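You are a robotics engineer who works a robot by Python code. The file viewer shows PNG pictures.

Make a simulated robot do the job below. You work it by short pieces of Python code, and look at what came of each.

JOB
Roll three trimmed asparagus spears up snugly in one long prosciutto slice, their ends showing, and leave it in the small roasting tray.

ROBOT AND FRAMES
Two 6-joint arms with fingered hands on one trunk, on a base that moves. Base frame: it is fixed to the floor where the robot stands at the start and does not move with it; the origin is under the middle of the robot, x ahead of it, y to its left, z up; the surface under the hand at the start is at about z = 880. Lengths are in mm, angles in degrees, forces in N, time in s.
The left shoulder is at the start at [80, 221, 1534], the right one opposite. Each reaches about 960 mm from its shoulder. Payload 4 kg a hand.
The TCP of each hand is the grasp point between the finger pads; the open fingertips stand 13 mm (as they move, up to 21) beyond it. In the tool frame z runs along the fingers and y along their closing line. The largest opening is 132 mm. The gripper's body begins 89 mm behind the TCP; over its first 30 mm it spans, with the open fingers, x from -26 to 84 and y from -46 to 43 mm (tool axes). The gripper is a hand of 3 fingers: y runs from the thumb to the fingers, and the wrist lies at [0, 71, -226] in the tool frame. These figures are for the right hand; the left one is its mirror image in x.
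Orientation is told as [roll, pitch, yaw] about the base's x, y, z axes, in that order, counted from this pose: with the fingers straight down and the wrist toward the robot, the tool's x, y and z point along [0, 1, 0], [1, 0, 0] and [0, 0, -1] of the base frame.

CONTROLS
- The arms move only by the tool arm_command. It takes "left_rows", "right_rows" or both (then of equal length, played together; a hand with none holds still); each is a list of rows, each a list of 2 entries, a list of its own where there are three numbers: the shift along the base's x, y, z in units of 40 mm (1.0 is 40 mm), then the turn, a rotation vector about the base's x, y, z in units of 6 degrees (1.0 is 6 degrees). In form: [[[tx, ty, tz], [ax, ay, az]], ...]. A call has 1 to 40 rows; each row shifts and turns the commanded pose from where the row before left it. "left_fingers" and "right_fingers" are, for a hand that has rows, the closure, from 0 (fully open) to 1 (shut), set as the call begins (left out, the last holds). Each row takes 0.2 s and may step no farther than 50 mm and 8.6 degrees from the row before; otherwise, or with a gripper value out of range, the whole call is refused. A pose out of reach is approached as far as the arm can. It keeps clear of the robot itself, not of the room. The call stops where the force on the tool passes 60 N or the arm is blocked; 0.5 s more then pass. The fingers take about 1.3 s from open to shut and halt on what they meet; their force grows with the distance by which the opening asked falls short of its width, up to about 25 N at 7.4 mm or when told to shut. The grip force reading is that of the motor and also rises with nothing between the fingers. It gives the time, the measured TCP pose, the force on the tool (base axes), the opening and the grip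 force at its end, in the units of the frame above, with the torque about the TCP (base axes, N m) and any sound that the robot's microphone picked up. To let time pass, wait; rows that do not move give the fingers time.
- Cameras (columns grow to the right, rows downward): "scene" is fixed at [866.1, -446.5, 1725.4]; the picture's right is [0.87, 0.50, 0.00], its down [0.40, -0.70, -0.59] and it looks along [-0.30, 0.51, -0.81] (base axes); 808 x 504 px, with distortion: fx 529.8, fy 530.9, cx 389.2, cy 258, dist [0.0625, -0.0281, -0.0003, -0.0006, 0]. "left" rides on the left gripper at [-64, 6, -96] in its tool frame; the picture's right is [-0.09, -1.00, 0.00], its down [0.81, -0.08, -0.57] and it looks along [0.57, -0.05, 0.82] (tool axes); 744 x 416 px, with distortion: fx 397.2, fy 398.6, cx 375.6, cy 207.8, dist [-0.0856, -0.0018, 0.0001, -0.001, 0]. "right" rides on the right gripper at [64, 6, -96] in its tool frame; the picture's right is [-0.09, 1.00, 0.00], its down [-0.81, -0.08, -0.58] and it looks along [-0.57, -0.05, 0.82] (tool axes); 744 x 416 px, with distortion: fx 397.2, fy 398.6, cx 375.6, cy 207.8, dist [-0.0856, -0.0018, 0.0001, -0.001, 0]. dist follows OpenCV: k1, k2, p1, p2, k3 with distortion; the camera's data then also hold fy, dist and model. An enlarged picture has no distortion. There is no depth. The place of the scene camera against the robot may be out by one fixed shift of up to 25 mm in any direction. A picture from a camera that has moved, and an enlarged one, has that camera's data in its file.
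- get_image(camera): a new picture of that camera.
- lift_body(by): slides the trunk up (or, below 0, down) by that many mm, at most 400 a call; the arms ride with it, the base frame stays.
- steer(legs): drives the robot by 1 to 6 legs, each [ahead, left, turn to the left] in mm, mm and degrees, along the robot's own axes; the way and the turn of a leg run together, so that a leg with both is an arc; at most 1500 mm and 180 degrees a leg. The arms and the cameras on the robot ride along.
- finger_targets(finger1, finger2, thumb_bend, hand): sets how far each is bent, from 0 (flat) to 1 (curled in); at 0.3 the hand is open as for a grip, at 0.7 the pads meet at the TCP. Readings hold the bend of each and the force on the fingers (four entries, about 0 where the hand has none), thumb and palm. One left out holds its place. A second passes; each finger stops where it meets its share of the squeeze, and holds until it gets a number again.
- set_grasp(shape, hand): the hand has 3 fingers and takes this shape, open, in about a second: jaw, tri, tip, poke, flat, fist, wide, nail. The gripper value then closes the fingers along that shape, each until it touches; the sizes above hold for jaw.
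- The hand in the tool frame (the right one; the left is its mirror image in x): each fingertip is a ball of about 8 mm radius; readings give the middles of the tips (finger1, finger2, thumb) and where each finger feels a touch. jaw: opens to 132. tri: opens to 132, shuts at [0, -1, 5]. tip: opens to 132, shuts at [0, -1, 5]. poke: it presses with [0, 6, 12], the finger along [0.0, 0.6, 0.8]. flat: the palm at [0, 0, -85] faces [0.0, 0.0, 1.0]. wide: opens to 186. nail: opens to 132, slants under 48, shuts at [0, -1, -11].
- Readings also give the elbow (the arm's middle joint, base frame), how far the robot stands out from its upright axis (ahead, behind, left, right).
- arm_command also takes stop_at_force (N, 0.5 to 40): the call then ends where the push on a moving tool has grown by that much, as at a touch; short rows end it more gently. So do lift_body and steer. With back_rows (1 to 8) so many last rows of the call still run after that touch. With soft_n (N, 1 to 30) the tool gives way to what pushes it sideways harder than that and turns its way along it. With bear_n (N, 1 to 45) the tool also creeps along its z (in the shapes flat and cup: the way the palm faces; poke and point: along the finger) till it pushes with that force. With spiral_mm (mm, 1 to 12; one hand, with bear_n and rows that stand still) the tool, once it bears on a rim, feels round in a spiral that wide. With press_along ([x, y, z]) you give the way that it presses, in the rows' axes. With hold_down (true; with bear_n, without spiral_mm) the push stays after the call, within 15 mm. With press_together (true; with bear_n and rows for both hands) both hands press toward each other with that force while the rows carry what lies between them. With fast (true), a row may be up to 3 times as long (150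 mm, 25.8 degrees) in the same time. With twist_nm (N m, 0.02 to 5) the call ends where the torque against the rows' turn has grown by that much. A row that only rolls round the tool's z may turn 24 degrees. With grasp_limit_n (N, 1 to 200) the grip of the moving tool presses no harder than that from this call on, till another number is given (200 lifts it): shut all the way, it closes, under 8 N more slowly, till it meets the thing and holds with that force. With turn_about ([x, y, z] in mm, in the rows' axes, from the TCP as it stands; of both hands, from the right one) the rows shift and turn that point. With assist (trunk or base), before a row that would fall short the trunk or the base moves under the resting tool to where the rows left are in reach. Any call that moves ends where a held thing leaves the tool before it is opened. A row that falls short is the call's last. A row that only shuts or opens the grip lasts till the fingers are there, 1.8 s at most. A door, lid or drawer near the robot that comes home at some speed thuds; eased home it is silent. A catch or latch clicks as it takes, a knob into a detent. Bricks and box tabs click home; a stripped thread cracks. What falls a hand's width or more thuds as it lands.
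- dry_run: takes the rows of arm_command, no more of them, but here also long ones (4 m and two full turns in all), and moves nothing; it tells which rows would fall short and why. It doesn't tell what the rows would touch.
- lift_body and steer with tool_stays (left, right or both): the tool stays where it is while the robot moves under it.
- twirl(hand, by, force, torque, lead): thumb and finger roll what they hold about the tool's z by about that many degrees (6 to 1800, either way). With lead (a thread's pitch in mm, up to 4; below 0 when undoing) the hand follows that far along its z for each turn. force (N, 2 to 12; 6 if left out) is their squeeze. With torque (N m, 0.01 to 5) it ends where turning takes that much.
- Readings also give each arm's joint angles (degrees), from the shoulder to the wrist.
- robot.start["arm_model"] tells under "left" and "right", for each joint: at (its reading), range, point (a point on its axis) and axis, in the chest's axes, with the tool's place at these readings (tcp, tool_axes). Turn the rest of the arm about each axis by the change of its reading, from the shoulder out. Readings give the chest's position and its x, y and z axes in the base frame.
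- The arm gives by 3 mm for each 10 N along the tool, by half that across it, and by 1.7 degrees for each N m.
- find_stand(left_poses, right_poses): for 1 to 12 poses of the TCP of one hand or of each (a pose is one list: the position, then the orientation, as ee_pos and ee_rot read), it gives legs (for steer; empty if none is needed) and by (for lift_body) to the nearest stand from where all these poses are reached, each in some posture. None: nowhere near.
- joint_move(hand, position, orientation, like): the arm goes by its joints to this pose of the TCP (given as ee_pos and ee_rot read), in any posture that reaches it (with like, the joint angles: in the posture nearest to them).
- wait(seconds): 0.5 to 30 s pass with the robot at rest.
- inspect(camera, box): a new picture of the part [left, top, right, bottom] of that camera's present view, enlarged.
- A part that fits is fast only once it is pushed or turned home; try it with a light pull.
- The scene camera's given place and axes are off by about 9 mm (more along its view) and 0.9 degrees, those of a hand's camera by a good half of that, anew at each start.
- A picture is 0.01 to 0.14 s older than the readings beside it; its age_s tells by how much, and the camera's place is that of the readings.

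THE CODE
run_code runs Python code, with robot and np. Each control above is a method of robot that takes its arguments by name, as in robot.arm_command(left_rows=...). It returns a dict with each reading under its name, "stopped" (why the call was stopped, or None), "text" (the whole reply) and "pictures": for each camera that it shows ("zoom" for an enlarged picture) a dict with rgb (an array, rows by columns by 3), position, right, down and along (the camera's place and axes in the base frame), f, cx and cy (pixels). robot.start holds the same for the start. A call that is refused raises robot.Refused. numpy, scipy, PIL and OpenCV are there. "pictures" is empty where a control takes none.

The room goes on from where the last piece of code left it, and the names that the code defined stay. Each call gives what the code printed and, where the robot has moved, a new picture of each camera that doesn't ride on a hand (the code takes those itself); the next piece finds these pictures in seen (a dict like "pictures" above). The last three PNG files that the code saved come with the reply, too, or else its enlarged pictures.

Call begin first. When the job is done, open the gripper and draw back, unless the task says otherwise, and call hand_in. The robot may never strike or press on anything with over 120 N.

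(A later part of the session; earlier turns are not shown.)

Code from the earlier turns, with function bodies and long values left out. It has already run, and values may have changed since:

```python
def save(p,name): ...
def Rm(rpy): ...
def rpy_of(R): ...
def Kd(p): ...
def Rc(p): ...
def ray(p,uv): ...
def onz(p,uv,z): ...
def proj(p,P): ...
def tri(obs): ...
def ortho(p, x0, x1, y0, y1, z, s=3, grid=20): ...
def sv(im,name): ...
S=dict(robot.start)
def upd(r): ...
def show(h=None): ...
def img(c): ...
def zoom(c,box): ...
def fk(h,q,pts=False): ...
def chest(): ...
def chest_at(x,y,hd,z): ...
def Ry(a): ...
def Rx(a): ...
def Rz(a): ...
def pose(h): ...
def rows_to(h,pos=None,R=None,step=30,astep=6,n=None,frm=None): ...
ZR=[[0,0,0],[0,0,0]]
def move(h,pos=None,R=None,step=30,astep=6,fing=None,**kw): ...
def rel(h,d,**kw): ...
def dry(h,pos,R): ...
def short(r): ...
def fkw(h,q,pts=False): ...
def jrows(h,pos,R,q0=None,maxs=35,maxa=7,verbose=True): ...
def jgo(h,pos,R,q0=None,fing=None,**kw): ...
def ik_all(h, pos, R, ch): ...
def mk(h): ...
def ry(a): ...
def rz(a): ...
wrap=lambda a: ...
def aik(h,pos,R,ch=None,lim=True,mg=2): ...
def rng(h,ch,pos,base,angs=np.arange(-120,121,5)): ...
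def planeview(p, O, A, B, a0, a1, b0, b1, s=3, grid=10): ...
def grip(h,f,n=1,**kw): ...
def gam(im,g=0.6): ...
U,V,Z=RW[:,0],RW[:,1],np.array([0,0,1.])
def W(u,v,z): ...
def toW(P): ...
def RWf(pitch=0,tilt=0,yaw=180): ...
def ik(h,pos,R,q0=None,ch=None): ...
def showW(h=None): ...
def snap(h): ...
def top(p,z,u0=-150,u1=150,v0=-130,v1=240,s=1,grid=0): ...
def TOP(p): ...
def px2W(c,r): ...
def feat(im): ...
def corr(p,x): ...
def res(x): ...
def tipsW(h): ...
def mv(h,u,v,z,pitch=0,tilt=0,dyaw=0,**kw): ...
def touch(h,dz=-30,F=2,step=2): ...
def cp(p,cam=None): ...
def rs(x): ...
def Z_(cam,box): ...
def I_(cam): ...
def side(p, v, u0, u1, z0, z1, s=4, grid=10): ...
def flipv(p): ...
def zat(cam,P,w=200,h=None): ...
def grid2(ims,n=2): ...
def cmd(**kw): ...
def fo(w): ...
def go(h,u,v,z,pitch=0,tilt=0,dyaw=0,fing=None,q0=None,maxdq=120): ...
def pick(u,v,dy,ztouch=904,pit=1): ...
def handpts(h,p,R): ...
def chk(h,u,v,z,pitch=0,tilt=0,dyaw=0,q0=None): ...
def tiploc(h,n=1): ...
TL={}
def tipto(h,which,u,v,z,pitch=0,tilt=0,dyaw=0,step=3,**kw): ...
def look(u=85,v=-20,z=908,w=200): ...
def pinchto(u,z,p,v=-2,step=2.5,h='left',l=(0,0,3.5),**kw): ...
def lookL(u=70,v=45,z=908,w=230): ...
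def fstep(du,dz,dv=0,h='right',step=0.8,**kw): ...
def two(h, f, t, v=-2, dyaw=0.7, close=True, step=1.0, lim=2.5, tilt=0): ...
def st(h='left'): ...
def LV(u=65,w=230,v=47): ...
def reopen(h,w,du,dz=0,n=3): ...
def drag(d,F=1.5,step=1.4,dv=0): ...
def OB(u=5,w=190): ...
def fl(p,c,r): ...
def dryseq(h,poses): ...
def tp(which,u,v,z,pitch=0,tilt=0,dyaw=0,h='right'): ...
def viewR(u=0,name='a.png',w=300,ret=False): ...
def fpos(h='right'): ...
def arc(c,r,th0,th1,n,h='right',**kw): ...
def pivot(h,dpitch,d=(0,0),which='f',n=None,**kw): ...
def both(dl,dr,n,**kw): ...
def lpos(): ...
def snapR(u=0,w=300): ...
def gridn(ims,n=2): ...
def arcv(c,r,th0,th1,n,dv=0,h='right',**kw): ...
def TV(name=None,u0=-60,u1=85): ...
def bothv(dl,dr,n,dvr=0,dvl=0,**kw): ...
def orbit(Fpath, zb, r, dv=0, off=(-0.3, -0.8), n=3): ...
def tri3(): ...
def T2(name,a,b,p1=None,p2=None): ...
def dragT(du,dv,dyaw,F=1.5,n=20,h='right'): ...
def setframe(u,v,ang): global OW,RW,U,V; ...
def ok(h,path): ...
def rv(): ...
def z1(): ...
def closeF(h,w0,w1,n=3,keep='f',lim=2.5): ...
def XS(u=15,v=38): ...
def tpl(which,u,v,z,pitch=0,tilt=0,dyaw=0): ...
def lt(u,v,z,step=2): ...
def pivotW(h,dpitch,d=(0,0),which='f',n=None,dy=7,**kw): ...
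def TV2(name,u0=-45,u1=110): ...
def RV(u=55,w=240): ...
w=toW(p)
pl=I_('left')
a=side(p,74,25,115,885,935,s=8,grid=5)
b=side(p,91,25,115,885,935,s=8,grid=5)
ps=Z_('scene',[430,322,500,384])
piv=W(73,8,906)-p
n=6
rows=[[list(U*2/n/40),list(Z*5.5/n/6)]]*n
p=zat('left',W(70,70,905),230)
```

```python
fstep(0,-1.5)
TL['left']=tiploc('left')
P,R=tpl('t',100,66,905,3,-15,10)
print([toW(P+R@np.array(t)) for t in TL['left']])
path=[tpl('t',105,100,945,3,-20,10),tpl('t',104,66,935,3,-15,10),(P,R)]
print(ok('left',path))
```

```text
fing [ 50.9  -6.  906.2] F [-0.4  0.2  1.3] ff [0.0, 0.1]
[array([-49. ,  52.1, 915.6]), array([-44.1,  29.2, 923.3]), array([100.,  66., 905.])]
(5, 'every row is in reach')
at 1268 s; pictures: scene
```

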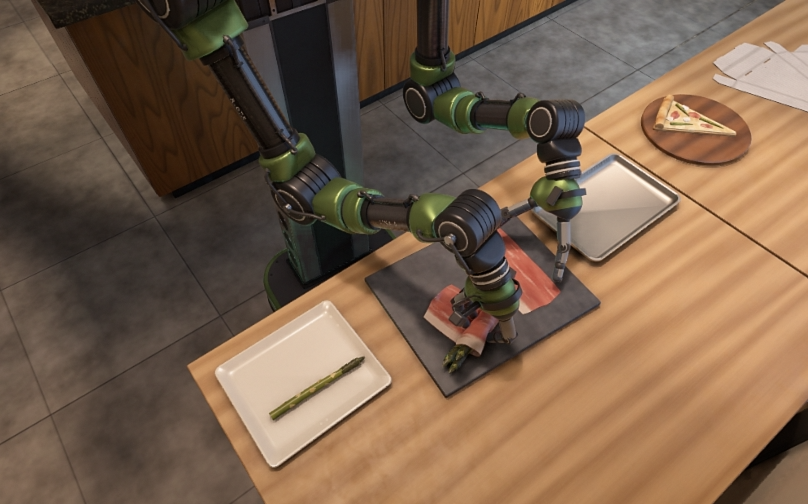

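```python
def lt2(u,v,z,step=2,**kw): return move('left',*tpl('t',u,v,z,2,-18,0),step=step,**kw)
move('left',*tpl('t',108,110,945,2,-25,0),step=12)
lt2(106,67,935,8); lt2(103,67,905,4,stop_at_force=3)
st('left'); st('right')
pl=I_('left'); sv(gam(pl['rgb'],0.8),'a.png')
p=zat('left',W(80,65,905),300); sv(top(p,903,40,130,20,110,s=6,grid=10),'b.png')
TV2('c.png')
```

```text
left thumb [104.1  67.  905.7] fing [-45.2  66.7 910.9] w 131.7 gf 0.1 F [0.9 0.1 0.2] ff [0.0, 0.0, 0.1]
right thumb [100.   -8.7 905.6] fing [ 50.6  -5.9 905.8] w 34.0 gf 2.4 F [-0.2  0.1  1.4] ff [0.1, 0.1, 0.0]
at 1273 s; pictures: scene, a.png, b.png, c.png
```

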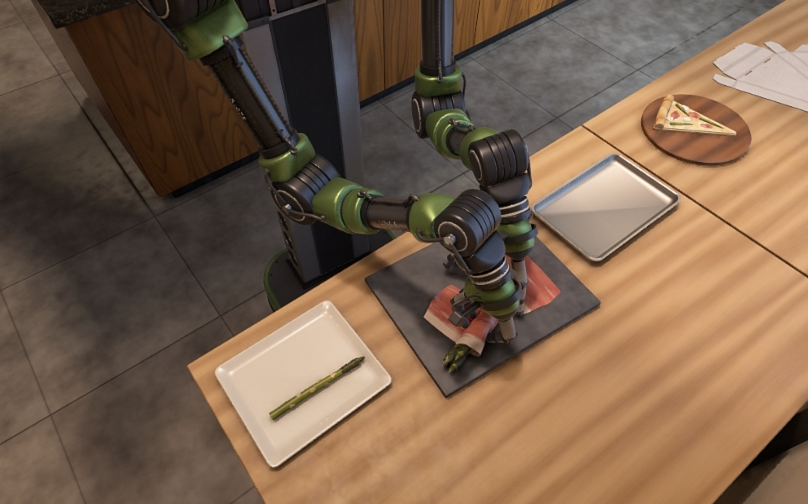

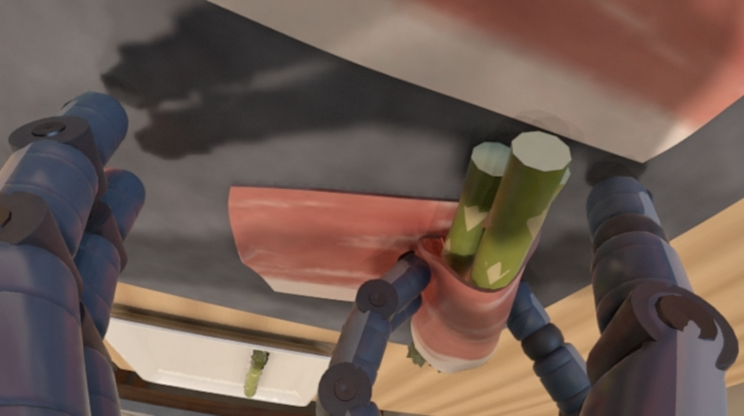

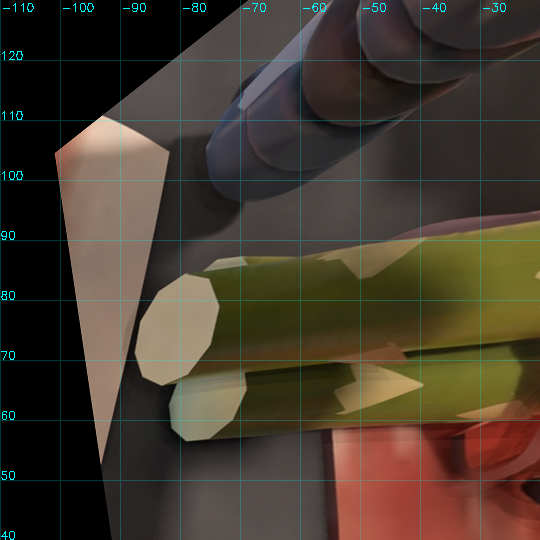

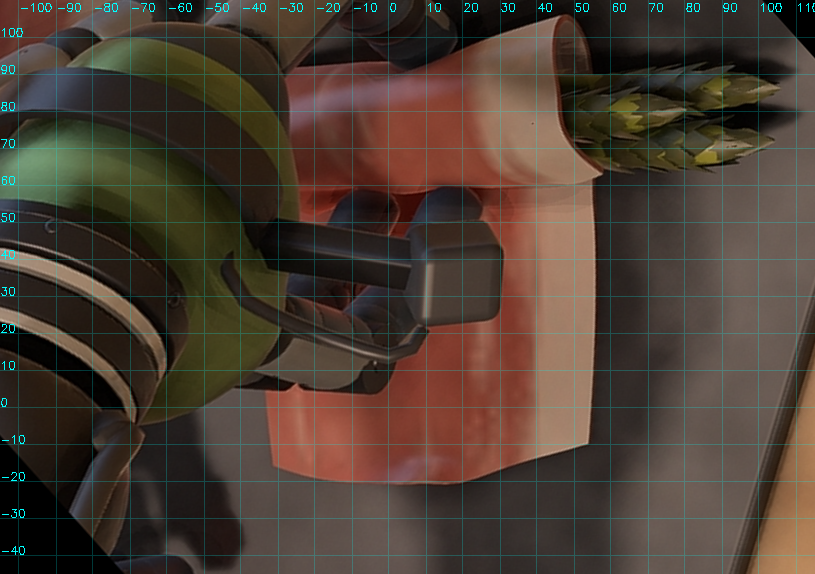

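```python
lt2(89,66,904.5,1.5,stop_at_force=3)
st('left'); st('right'); print(S['right_fingertips'])
pl=zat('left',W(65,45,905),260); sv(gam(flipv(pl),0.8),'a.png')
TV2('c.png')
```

```text
left thumb [ 86.6  68.5 905.9] fing [-62.1  67.6 909.5] w 130.0 gf 0.1 F [0.  0.  0.2] ff [0.0, 0.0, 0.6]
right thumb [101.5  -8.  905.3] fing [ 51.8  -4.3 905.4] w 34.5 gf 2.4 F [-1.  -0.6  1.1] ff [0.0, 0.0, 0.0]
[[11.1, 23.2, 3.9], [-12.2, 27.7, 5.2], [0.1, -24.4, 3.2]]
at 1277 s; pictures: scene, a.png, c.png
```

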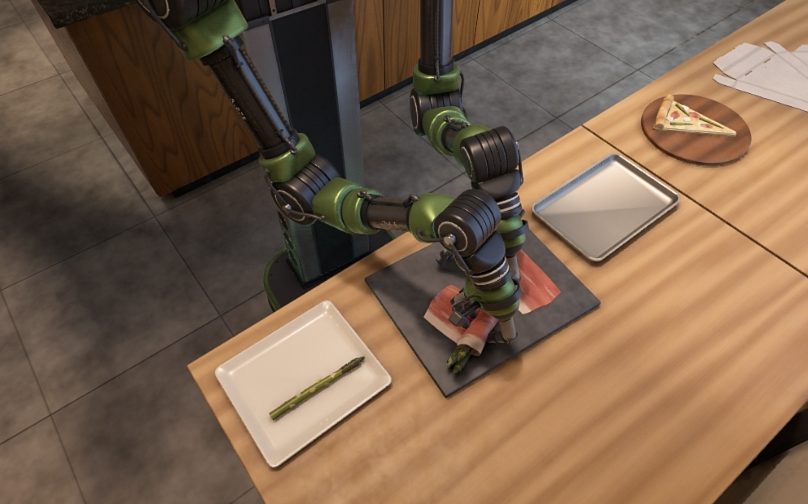

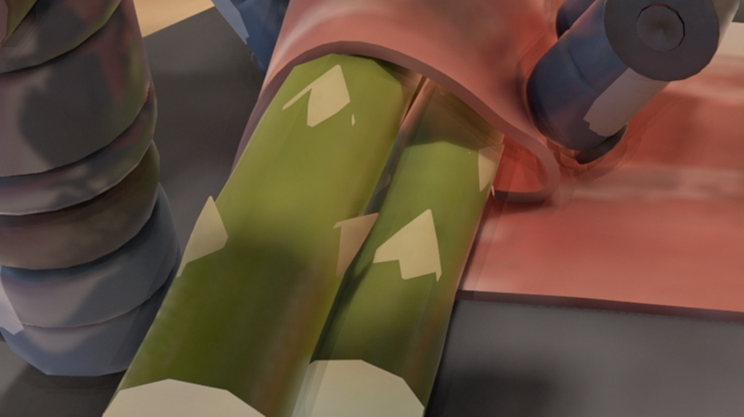

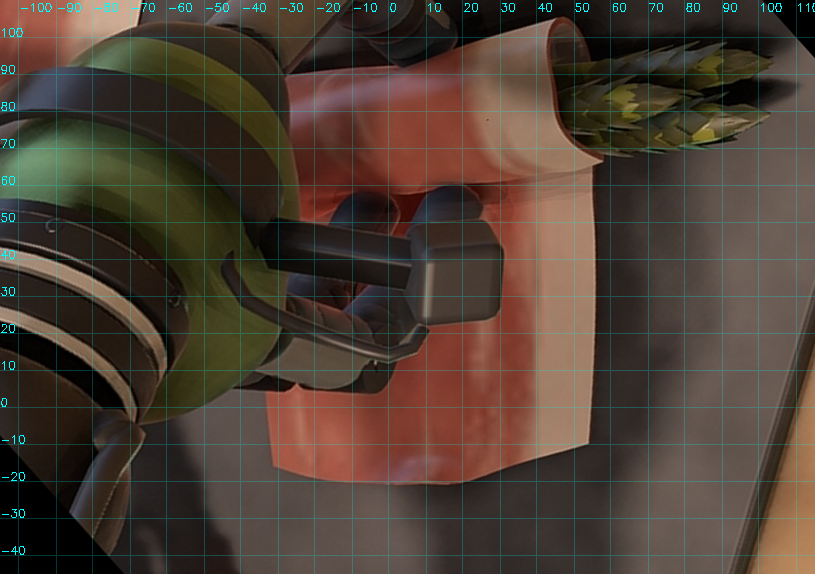

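```python
both((-2,0),(4,0),6)
st('left'); st('right'); print(S['right_fingertips'])
pl=zat('left',W(65,45,905),260); sv(gam(flipv(pl),0.8),'a.png')
ps=Z_('scene',[430,322,500,384]); sv(gam(ps['rgb'],0.6),'b.png')
TV2('c.png')
```

```text
left thumb [ 86.6  66.  906.9] fing [-62.3  65.7 910.5] w 131.4 gf 0.1 F [0.9 0.8 0.3] ff [0.1, 0.0, 1.0]
right thumb [104.9  -6.8 903. ] fing [ 54.7  -3.  902.5] w 34.7 gf 2.4 F [-1.7 -0.9  0.7] ff [0.0, 0.0, 0.1]
[[11.1, 23.2, 3.9], [-12.4, 28.8, 6.4], [0.1, -24.4, 3.2]]
at 1278 s; pictures: scene, a.png, b.png, c.png
```

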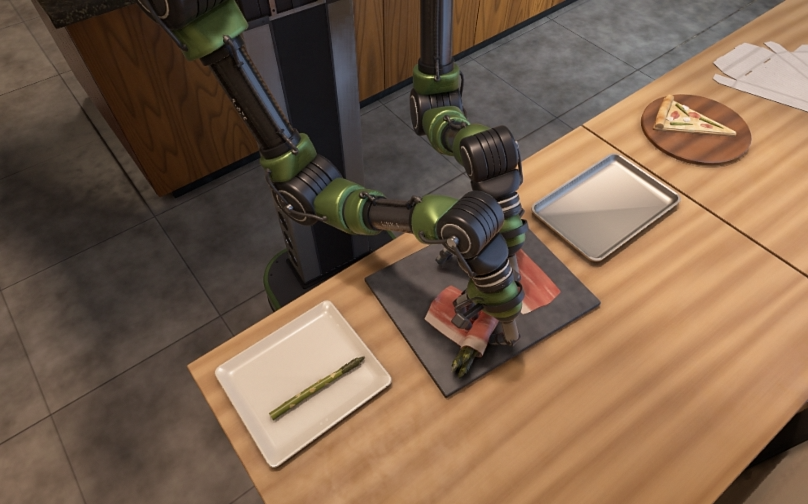

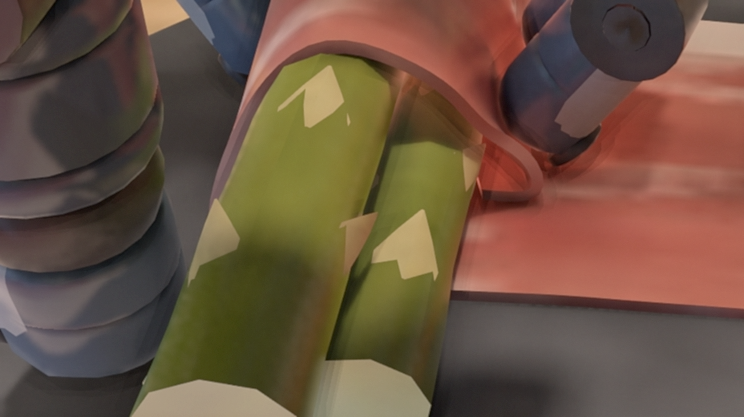

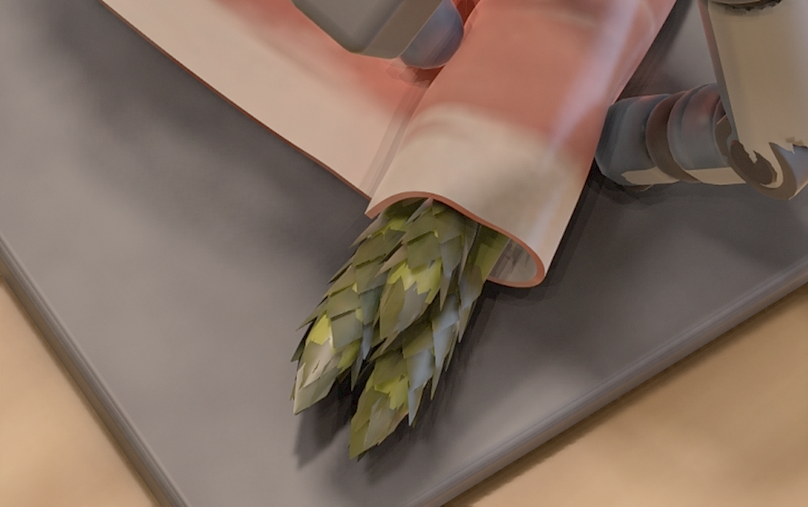

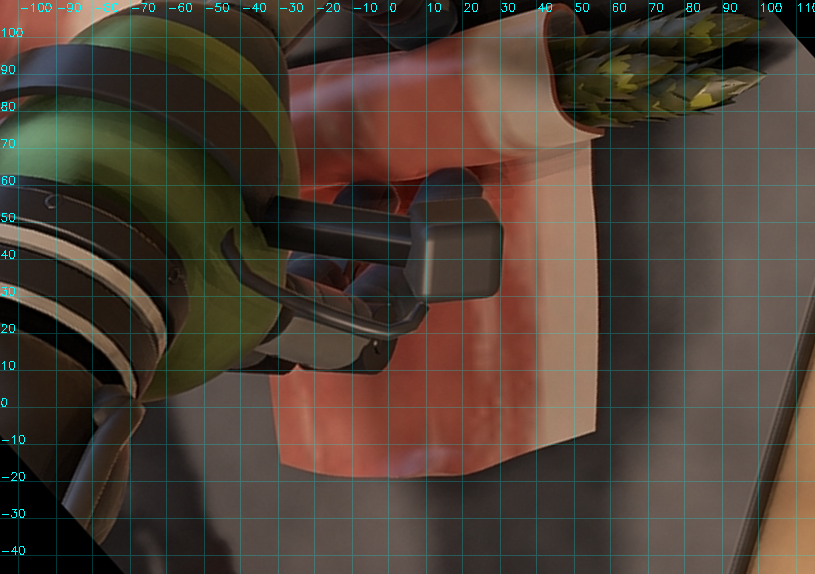

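```python
fstep(0,2.5)
r=cmd(right_rows=[[[0,0,0],[0,0,0]]]*3,right_fingers=fo(44)); st('right')
r=cmd(right_rows=[[[0,0,0.5/40],[0,0,0]]]*3,right_fingers=fo(64)); st('right')
lt2(98,67,908,3); lt2(105,72,945,8)
mv('left',45,160,930,0,-42,10,step=12)
p,R=pose('right'); w=toW(p)
mv('right',w[0],w[1],w[2]+45,1.5,0,-8,step=8)
mv('right',60,-80,965,-5,15,-15,step=15,fing=0)
mv('right',55,-135,945,-10,32,-20,step=12)
showW()
sv(XS(70,46),'a.png'); sv(RV(80),'b.png'); TV2('c.png',-35,120)
```

```text
fing [ 55.2  -4.9 905.4] F [-0.8  0.2  0.2] ff [0.0, 0.1]
right thumb [112.2  -9.  904.9] fing [ 50.9  -5.7 905.9] w 44.6 gf 0.0 F [ 0.6 -0.2  0.3] ff [0.1, 0.0, 0.0]
right thumb [123.4  -8.  906.5] fing [ 41.8  -2.5 908.2] w 63.7 gf 0.0 F [0.1 0.4 0.2] ff [0.0, 0.0, 0.1]
left W [ 46.  158.9 931.5] pitch,tilt,dyaw [ -0.3 -41.9  10.4] F [-0.8  1.   0. ] w 130.9 gf 0.1 ff [0.0, 0.1, 0.0, 0.0, 0.0, 0.0] J [   5.5   -2.6  122.9   18.5  -73.6 -141.6]
right W [  54.6 -136.6  944.4] pitch,tilt,dyaw [ -9.9  32.3 -20.4] F [-1.2  0.2 -0.1] w 131.6 gf 0.1 ff [0.0, 0.0, 0.0, 0.0, 0.0, 0.1] J [   6.    17.   102.9   28.9  -79.2 -166.8]
at 1292 s; pictures: scene, a.png, b.png, c.png
```

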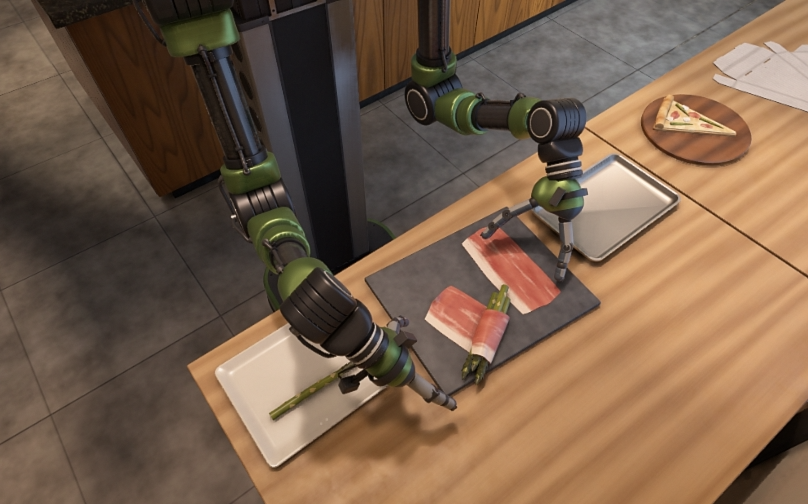

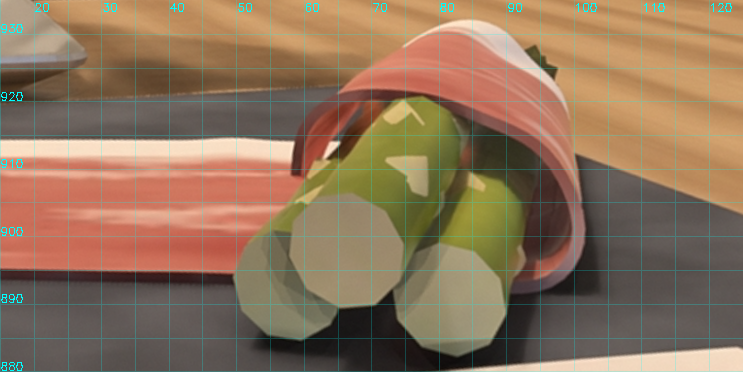

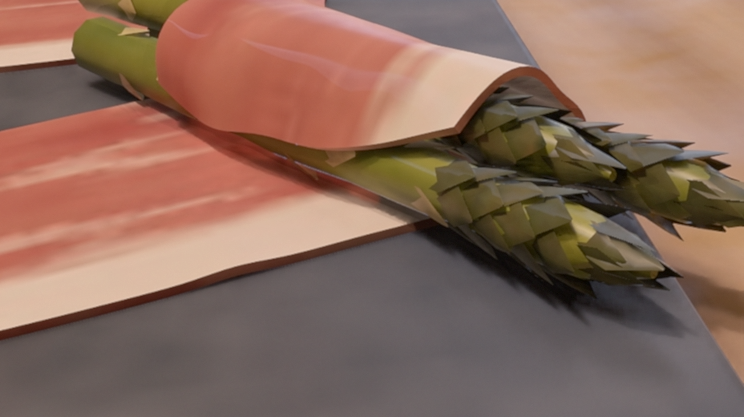

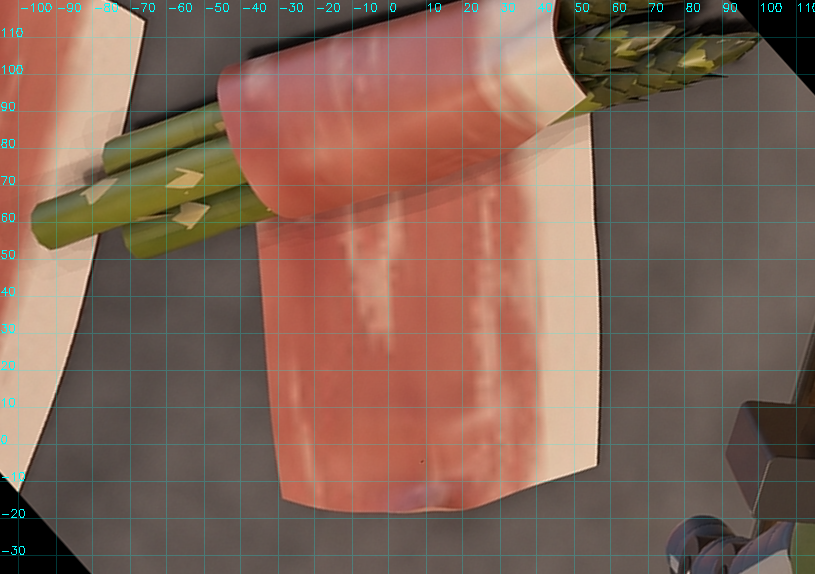

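```python
def TV3(name,u0=-45,u1=150,z=905):
    ps=Z_('scene',[400,270,550,400]); im=top(ps,z,u0,u1,-120,115,s=3.4,grid=10); sv(im,name); return ps
TV3('a.png')
sv(XS(80,46),'b.png'); sv(RV(100),'c.png')
```

```text
at 1292 s; pictures: a.png, b.png, c.png
```

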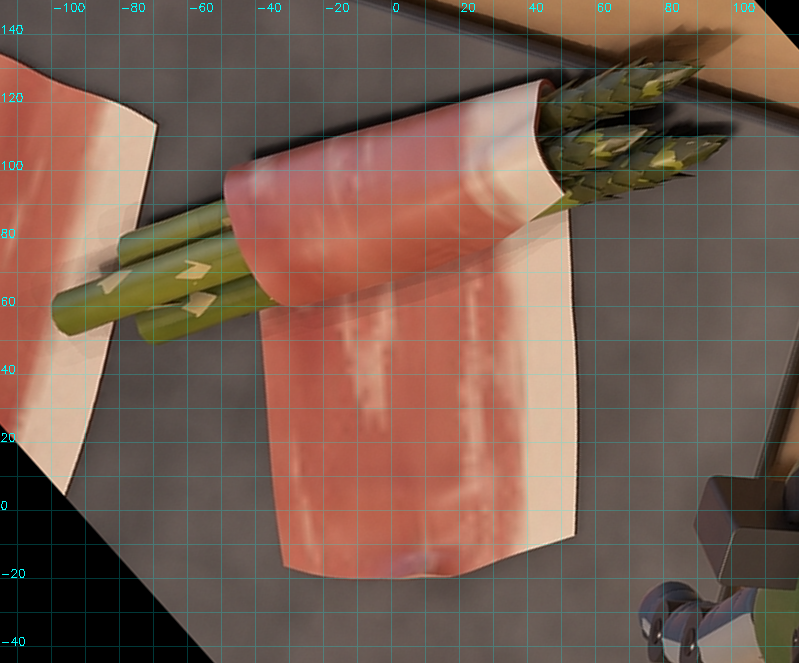

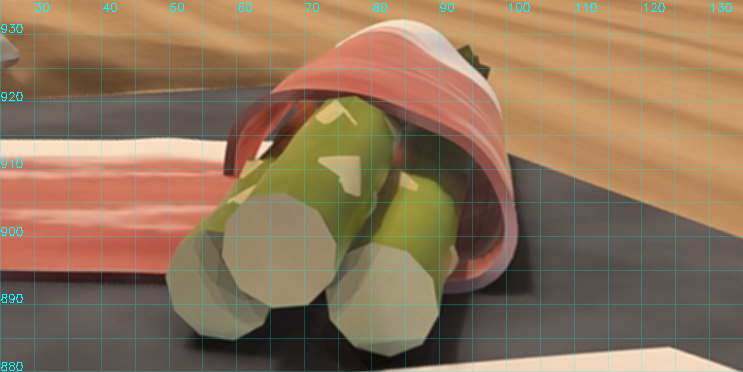

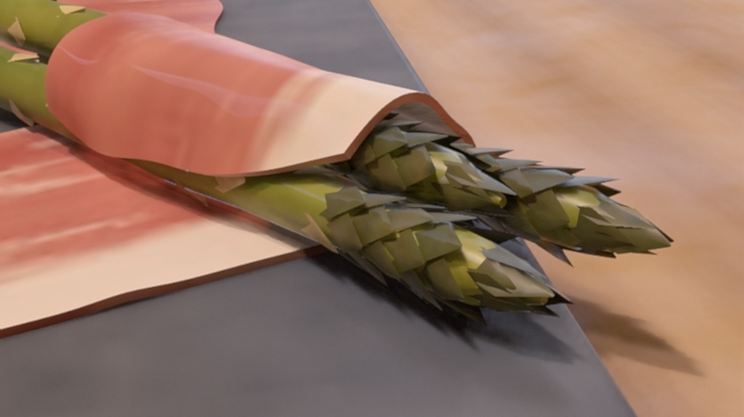

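```python
mv('left',62,110,950,0,-15,3,step=12,fing=fo(49))
mv('left',66,75,935,0,0,3,step=8)
mv('left',66,75,918,0,0,3,step=4)
print(tipsW('left')); showW('left')
pl=I_('left'); sv(gam(pl['rgb'],0.8),'a.png')
TV3('b.png')
pr=zat('right',W(65,65,905),200); sv(gam(flipv(pr),0.8),'c.png')
```

```text
[[ 31.5  85.5 913.1]
 [ 33.8  61.5 913.7]
 [ 99.8  76.6 913.5]]
left W [ 65.3  74.9 918. ] pitch,tilt,dyaw [ 0.2 -0.   2.8] F [0.  0.  0.5] w 49.3 gf 0.1 ff [0.0, 0.0, 0.0, 0.1, 0.0, 0.0] J [ -23.9   16.5  105.4  -25.8  -90.2 -145. ]
at 1297 s; pictures: scene, a.png, b.png, c.png
```

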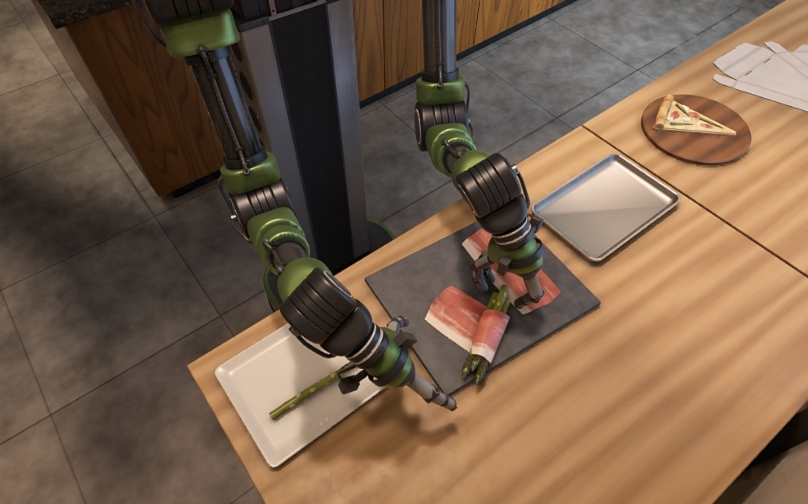

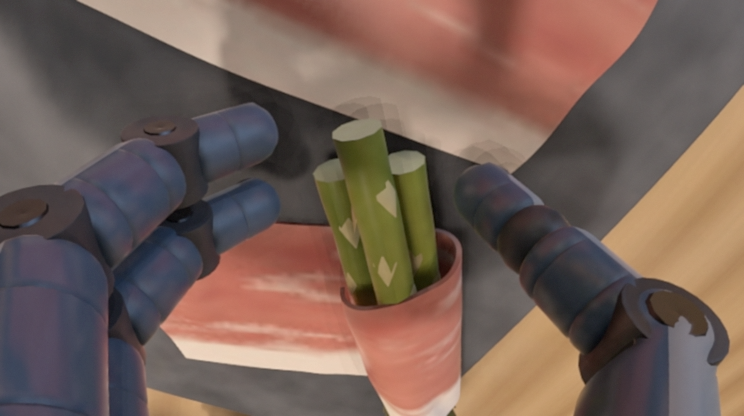

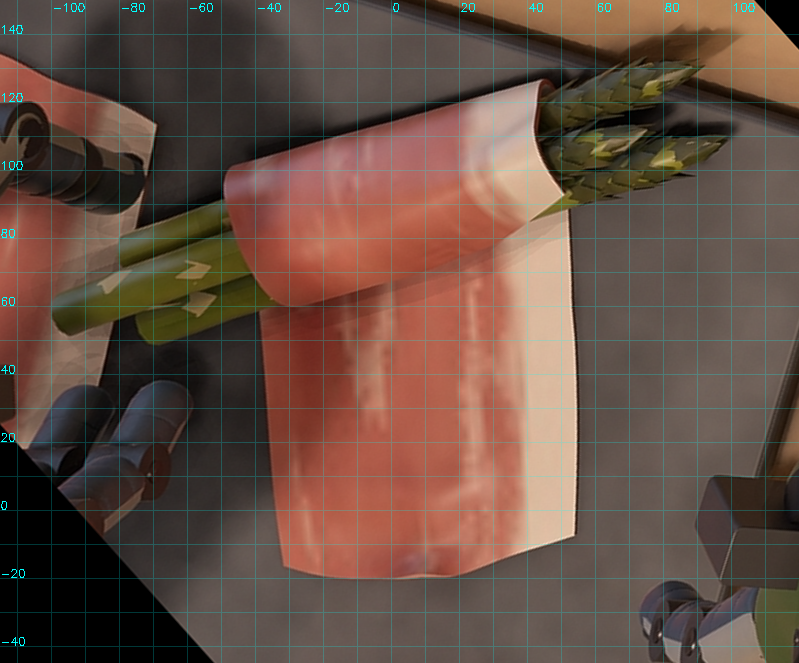

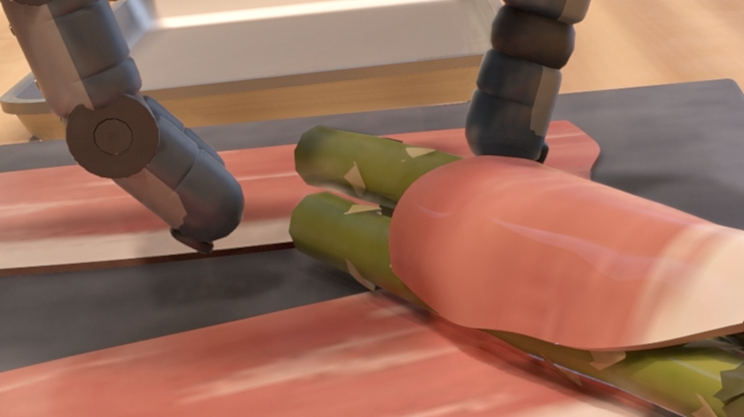

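```python
p=zat('left',W(65,65,902),260); sv(gam(top(p,901,30,110,20,110,s=8,grid=10),0.8),'a.png')
```

```text
at 1297 s; pictures: a.png
```

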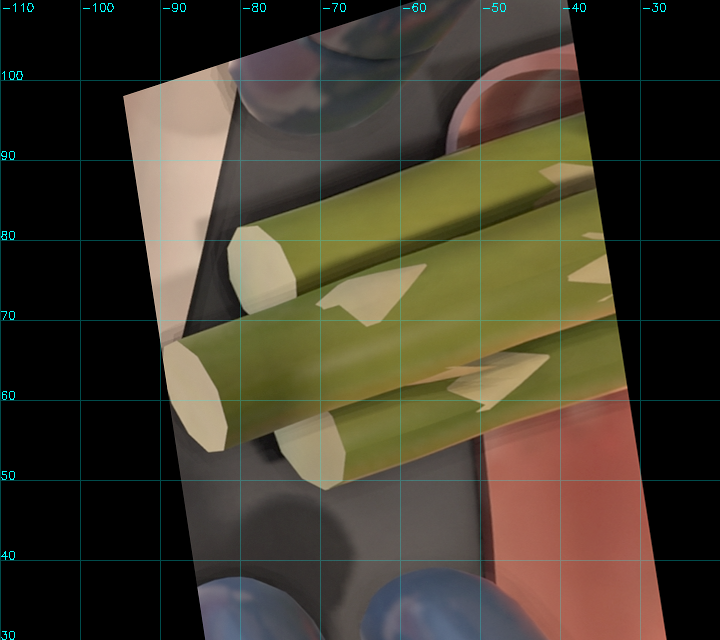

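```python
mv('left',68,71,910.6,0,0,3,step=2,stop_at_force=3)
print(tipsW('left'))
r=cmd(left_rows=[ZR]*4,left_fingers=fo(37),grasp_limit_n=4); st('left')
r=cmd(left_rows=[ZR]*8,left_fingers=fo(25),grasp_limit_n=4); st('left'); print(tipsW('left'))
pl=I_('left'); sv(gam(pl['rgb'],0.8),'a.png')
TV3('b.png'); sv(RV(100,300),'c.png')
```

```text
[[ 34.4  81.9 903.9]
 [ 36.8  57.9 904.6]
 [102.6  73.5 904.7]]
left thumb [ 96.5  73.3 905.1] fing [ 42.3  70.  904. ] w 37.5 gf 0.3 F [ 0.1 -0.3 -0.1] ff [0.0, 0.0, 0.1]
left thumb [ 89.9  73.3 904.7] fing [ 47.8  70.7 904.3] w 26.3 gf 0.0 F [-0.5 -0.1  0.7] ff [0.0, 1.4, 1.7]
[[ 47.6  83.  904.6]
 [ 48.   58.5 904.1]
 [ 89.9  73.3 904.7]]
at 1303 s; pictures: scene, a.png, b.png, c.png
```

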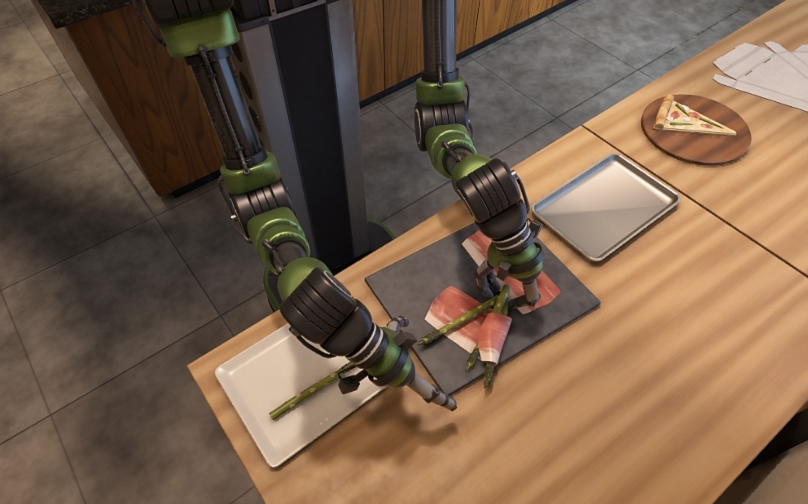

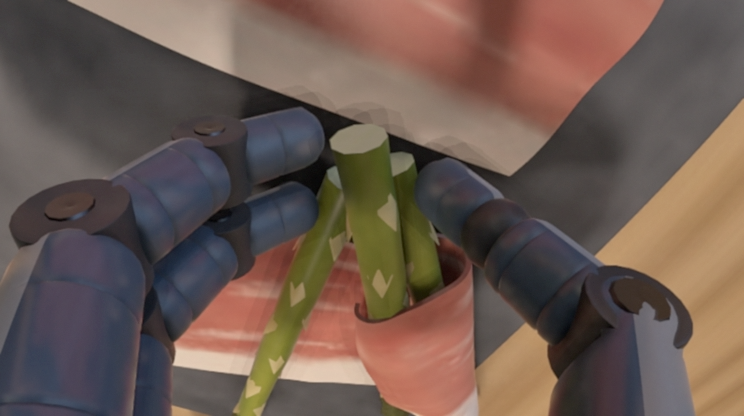

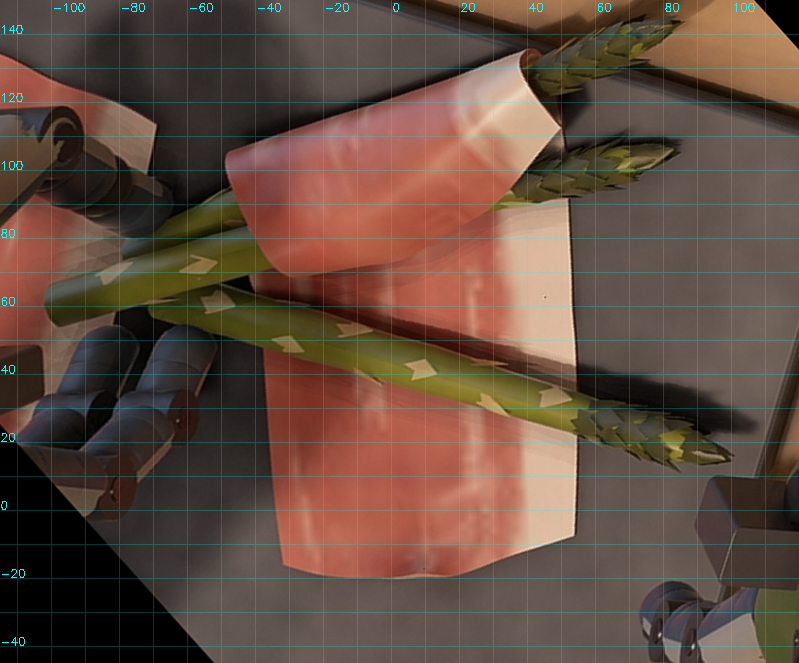

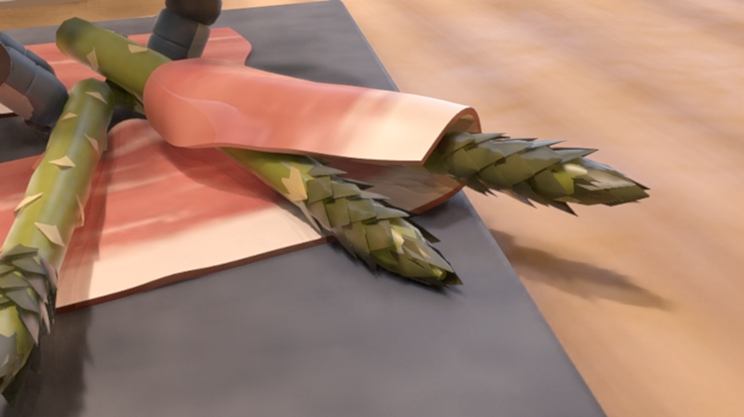

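```python
r=cmd(left_rows=[[[0,0,0.3/40],[0,0,0]]]*4,left_fingers=fo(36)); st('left')
r=cmd(left_rows=[[[0,0,0.5/40],[0,0,0]]]*2,left_fingers=fo(46))
mv('left',66,85,935,0,0,0,step=4)
print(tipsW('left'))
pl=I_('left'); sv(gam(pl['rgb'],0.8),'a.png')
TV3('b.png')
p=zat('left',W(65,75,905),300); sv(gam(top(p,910,30,110,20,115,s=7,grid=10),0.8),'c.png')
```

```text
left thumb [ 95.9  72.3 907. ] fing [ 42.1  69.7 906.2] w 38.2 gf 0.2 F [-0.2  0.9 -0.1] ff [0.0, 0.0, 0.0]
[[ 34.7  98.9 931.1]
 [ 34.7  74.3 931.1]
 [ 97.7  87.3 932.2]]
at 1308 s; pictures: scene, a.png, b.png, c.png
```

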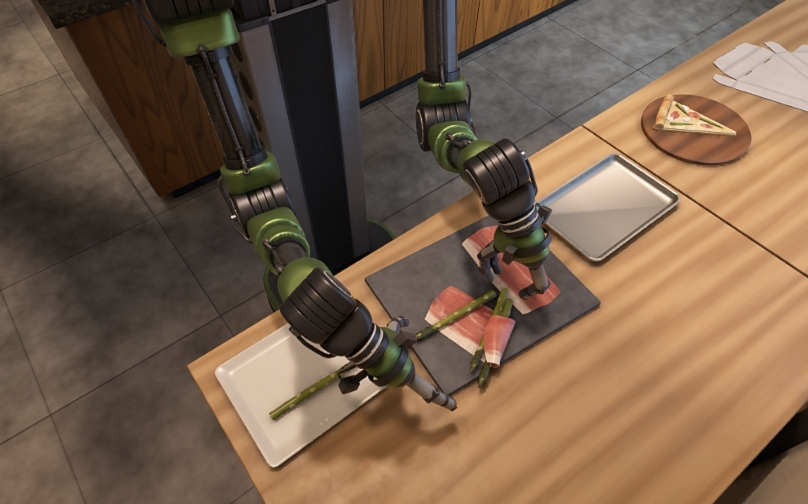

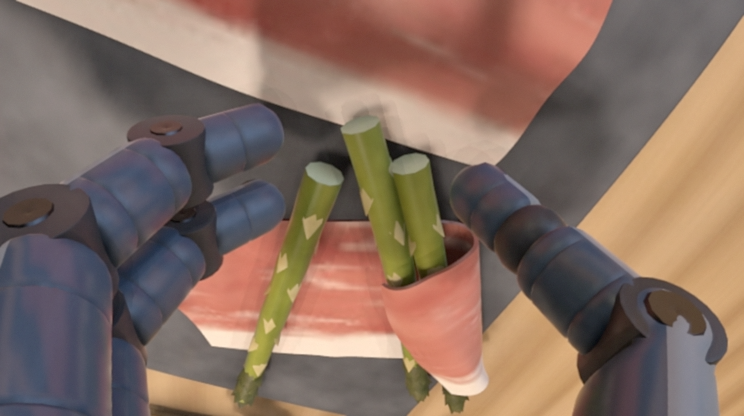

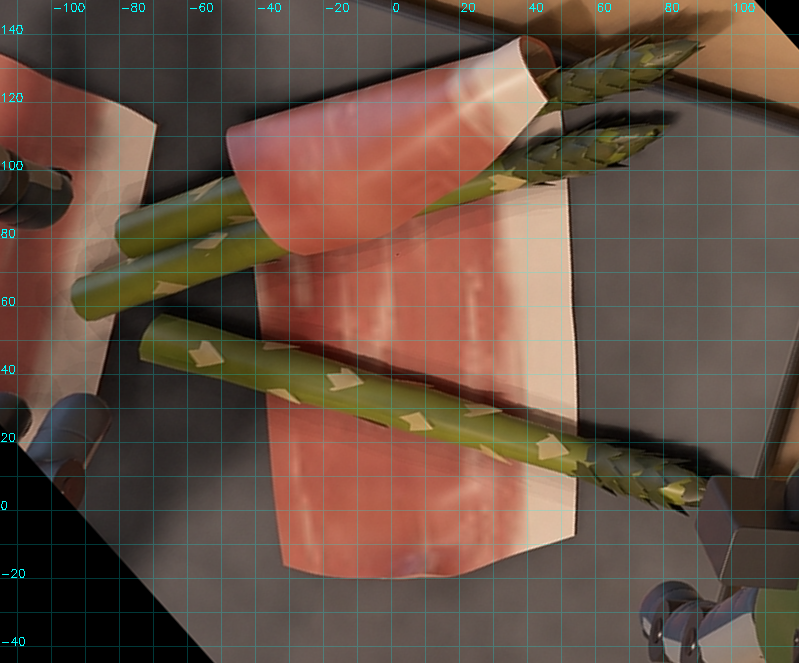

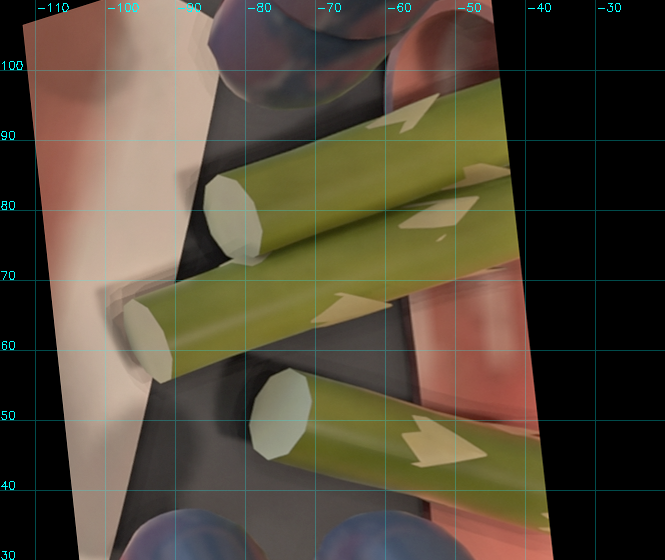

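```python
sv(RV(95,330),'a.png')
mv('left',55,120,945,0,-20,8,step=12,fing=0)
mv('left',50,160,930,0,-42,17,step=10)
sv(XS(80,46),'b.png')
ps=Z_('scene',[400,210,620,400]); sv(top(ps,895,-130,190,-130,240,s=2.1,grid=20),'c.png')
```

```text
at 1310 s; pictures: scene, a.png, b.png, c.png
```

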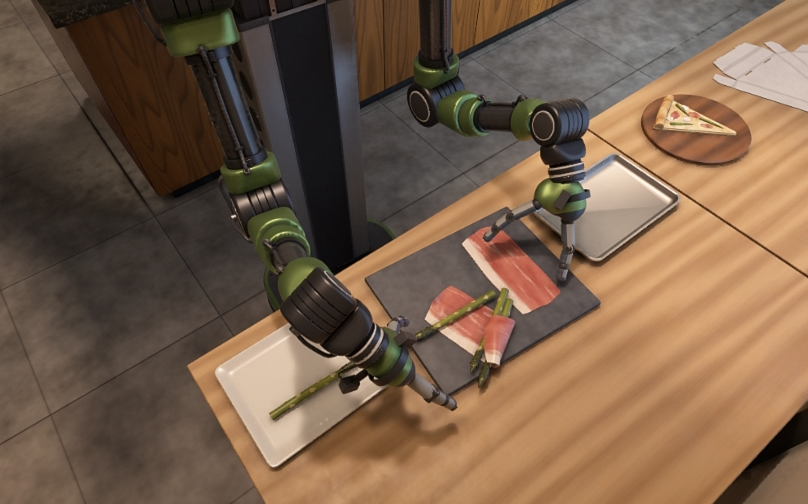

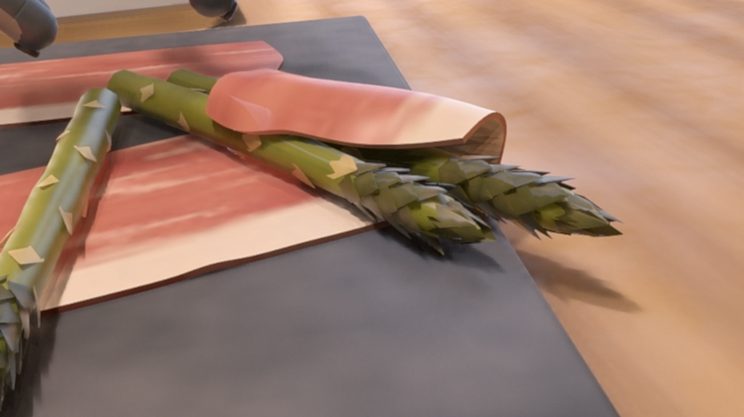

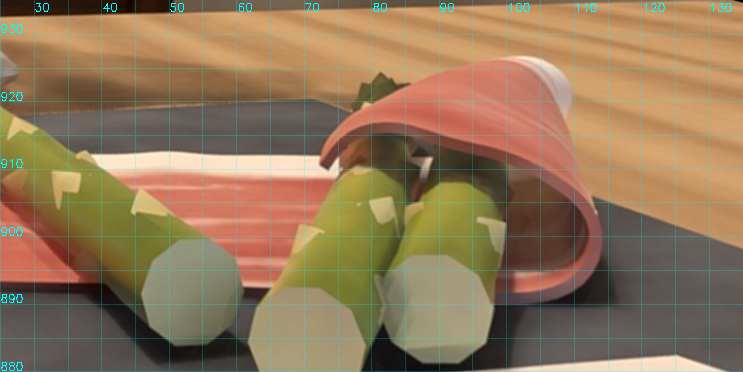

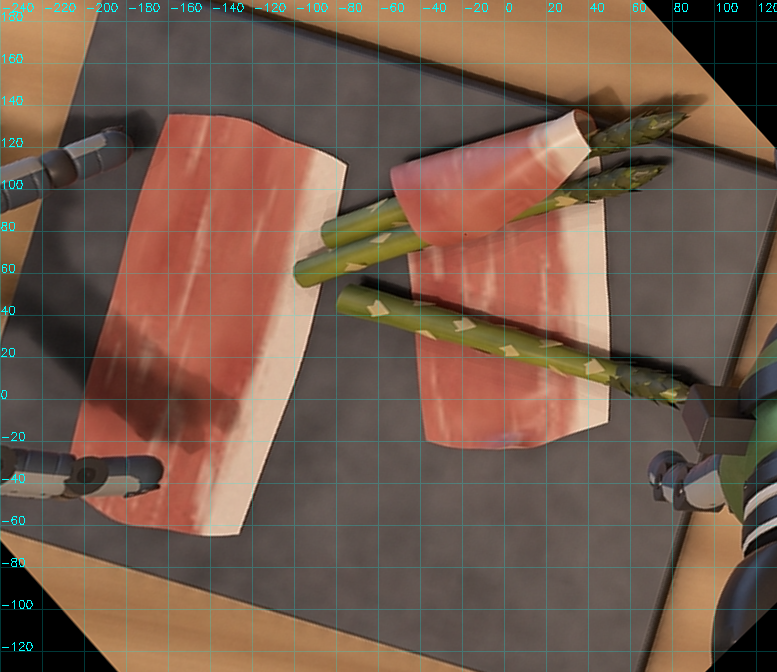

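```python
TL['left']=tiploc('left')
def lf(u,v,z,dyaw=4,pitch=5,step=3,**kw): return move('left',*tpl('f',u,v,z,pitch,0,dyaw),step=step,astep=5,**kw)
path=[(W(70,110,965),RWf(0,-20,190)),tpl('f',6,0,945,5,0,0),tpl('f',6,0,905.6,5,0,0),tpl('f',55,0,905.6,5,0,4)]
print(ok('left',path))
move('left',*path[0],step=15); lf(6,0,945,0,step=15); lf(6,0,915,0,step=6); lf(6,0,906,0,step=2,stop_at_force=2); st('left')
lf(40,0,906,4,step=2); st('left'); print(tipsW('left'))
TV3('a.png'); sv(RV(80,330),'b.png')
```

```text
(9, 'every row is in reach')
left thumb [155.1   2.  891.6] fing [  6.3   0.  903.4] w 132.1 gf 0.0 F [0.8 0.1 0.1] ff [0.0, 0.0, 0.3]
left thumb [188.   13.  893.7] fing [ 40.1   2.1 906.6] w 132.0 gf 0.1 F [-0.6 -0.9  0.3] ff [0.1, 0.1, 0.0]
[[ 39.1  13.7 907. ]
 [ 41.1  -9.5 906.2]
 [188.   13.  893.7]]
at 1321 s; pictures: scene, a.png, b.png
```

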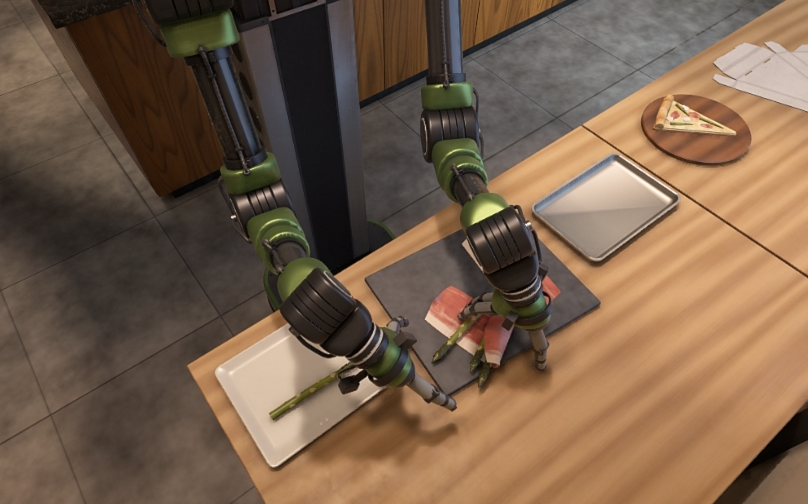

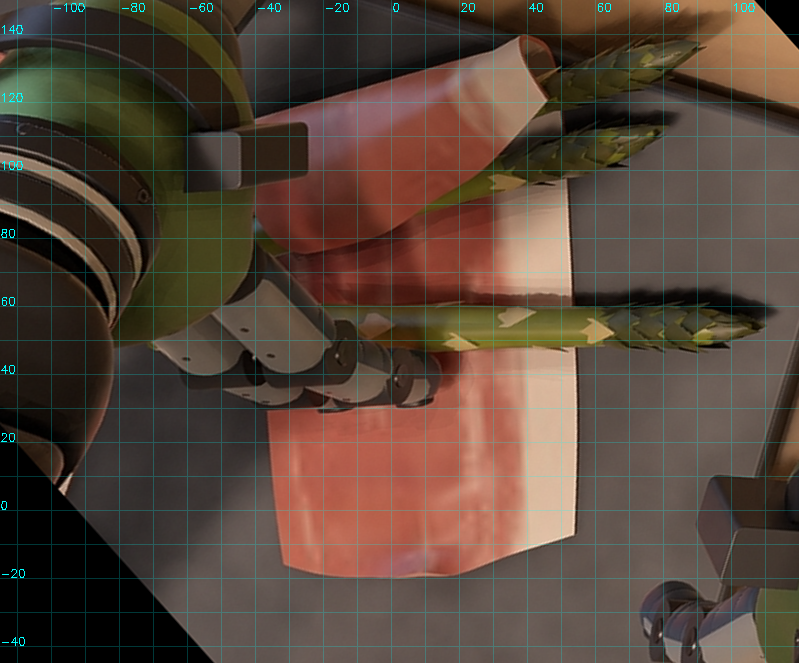

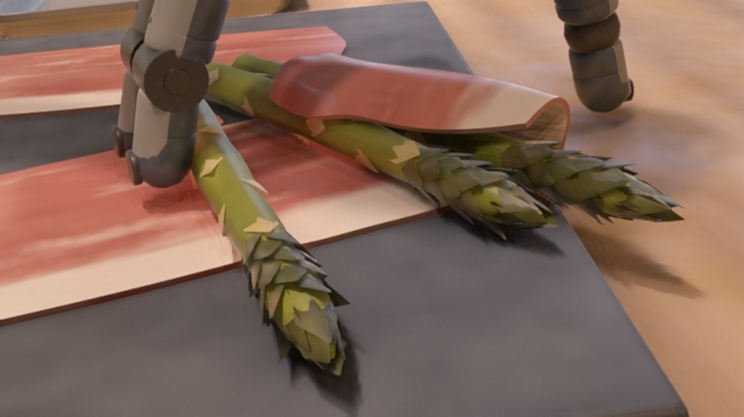

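```python
lf(40,0,906.5,6,pitch=-2,step=3)
lf(54,-2,906.3,12,pitch=-2,step=1.5); st('left')
TV3('a.png'); sv(RV(80,300),'b.png')
pl=I_('left'); sv(gam(pl['rgb'],0.8),'c.png')
```

```text
left thumb [199.2  28.4 910.3] fing [ 53.8  -3.3 904.8] w 132.0 gf 0.2 F [ 0.1 -1.3  0.5] ff [0.1, 0.1, 0.1]
at 1325 s; pictures: scene, a.png, b.png, c.png
```

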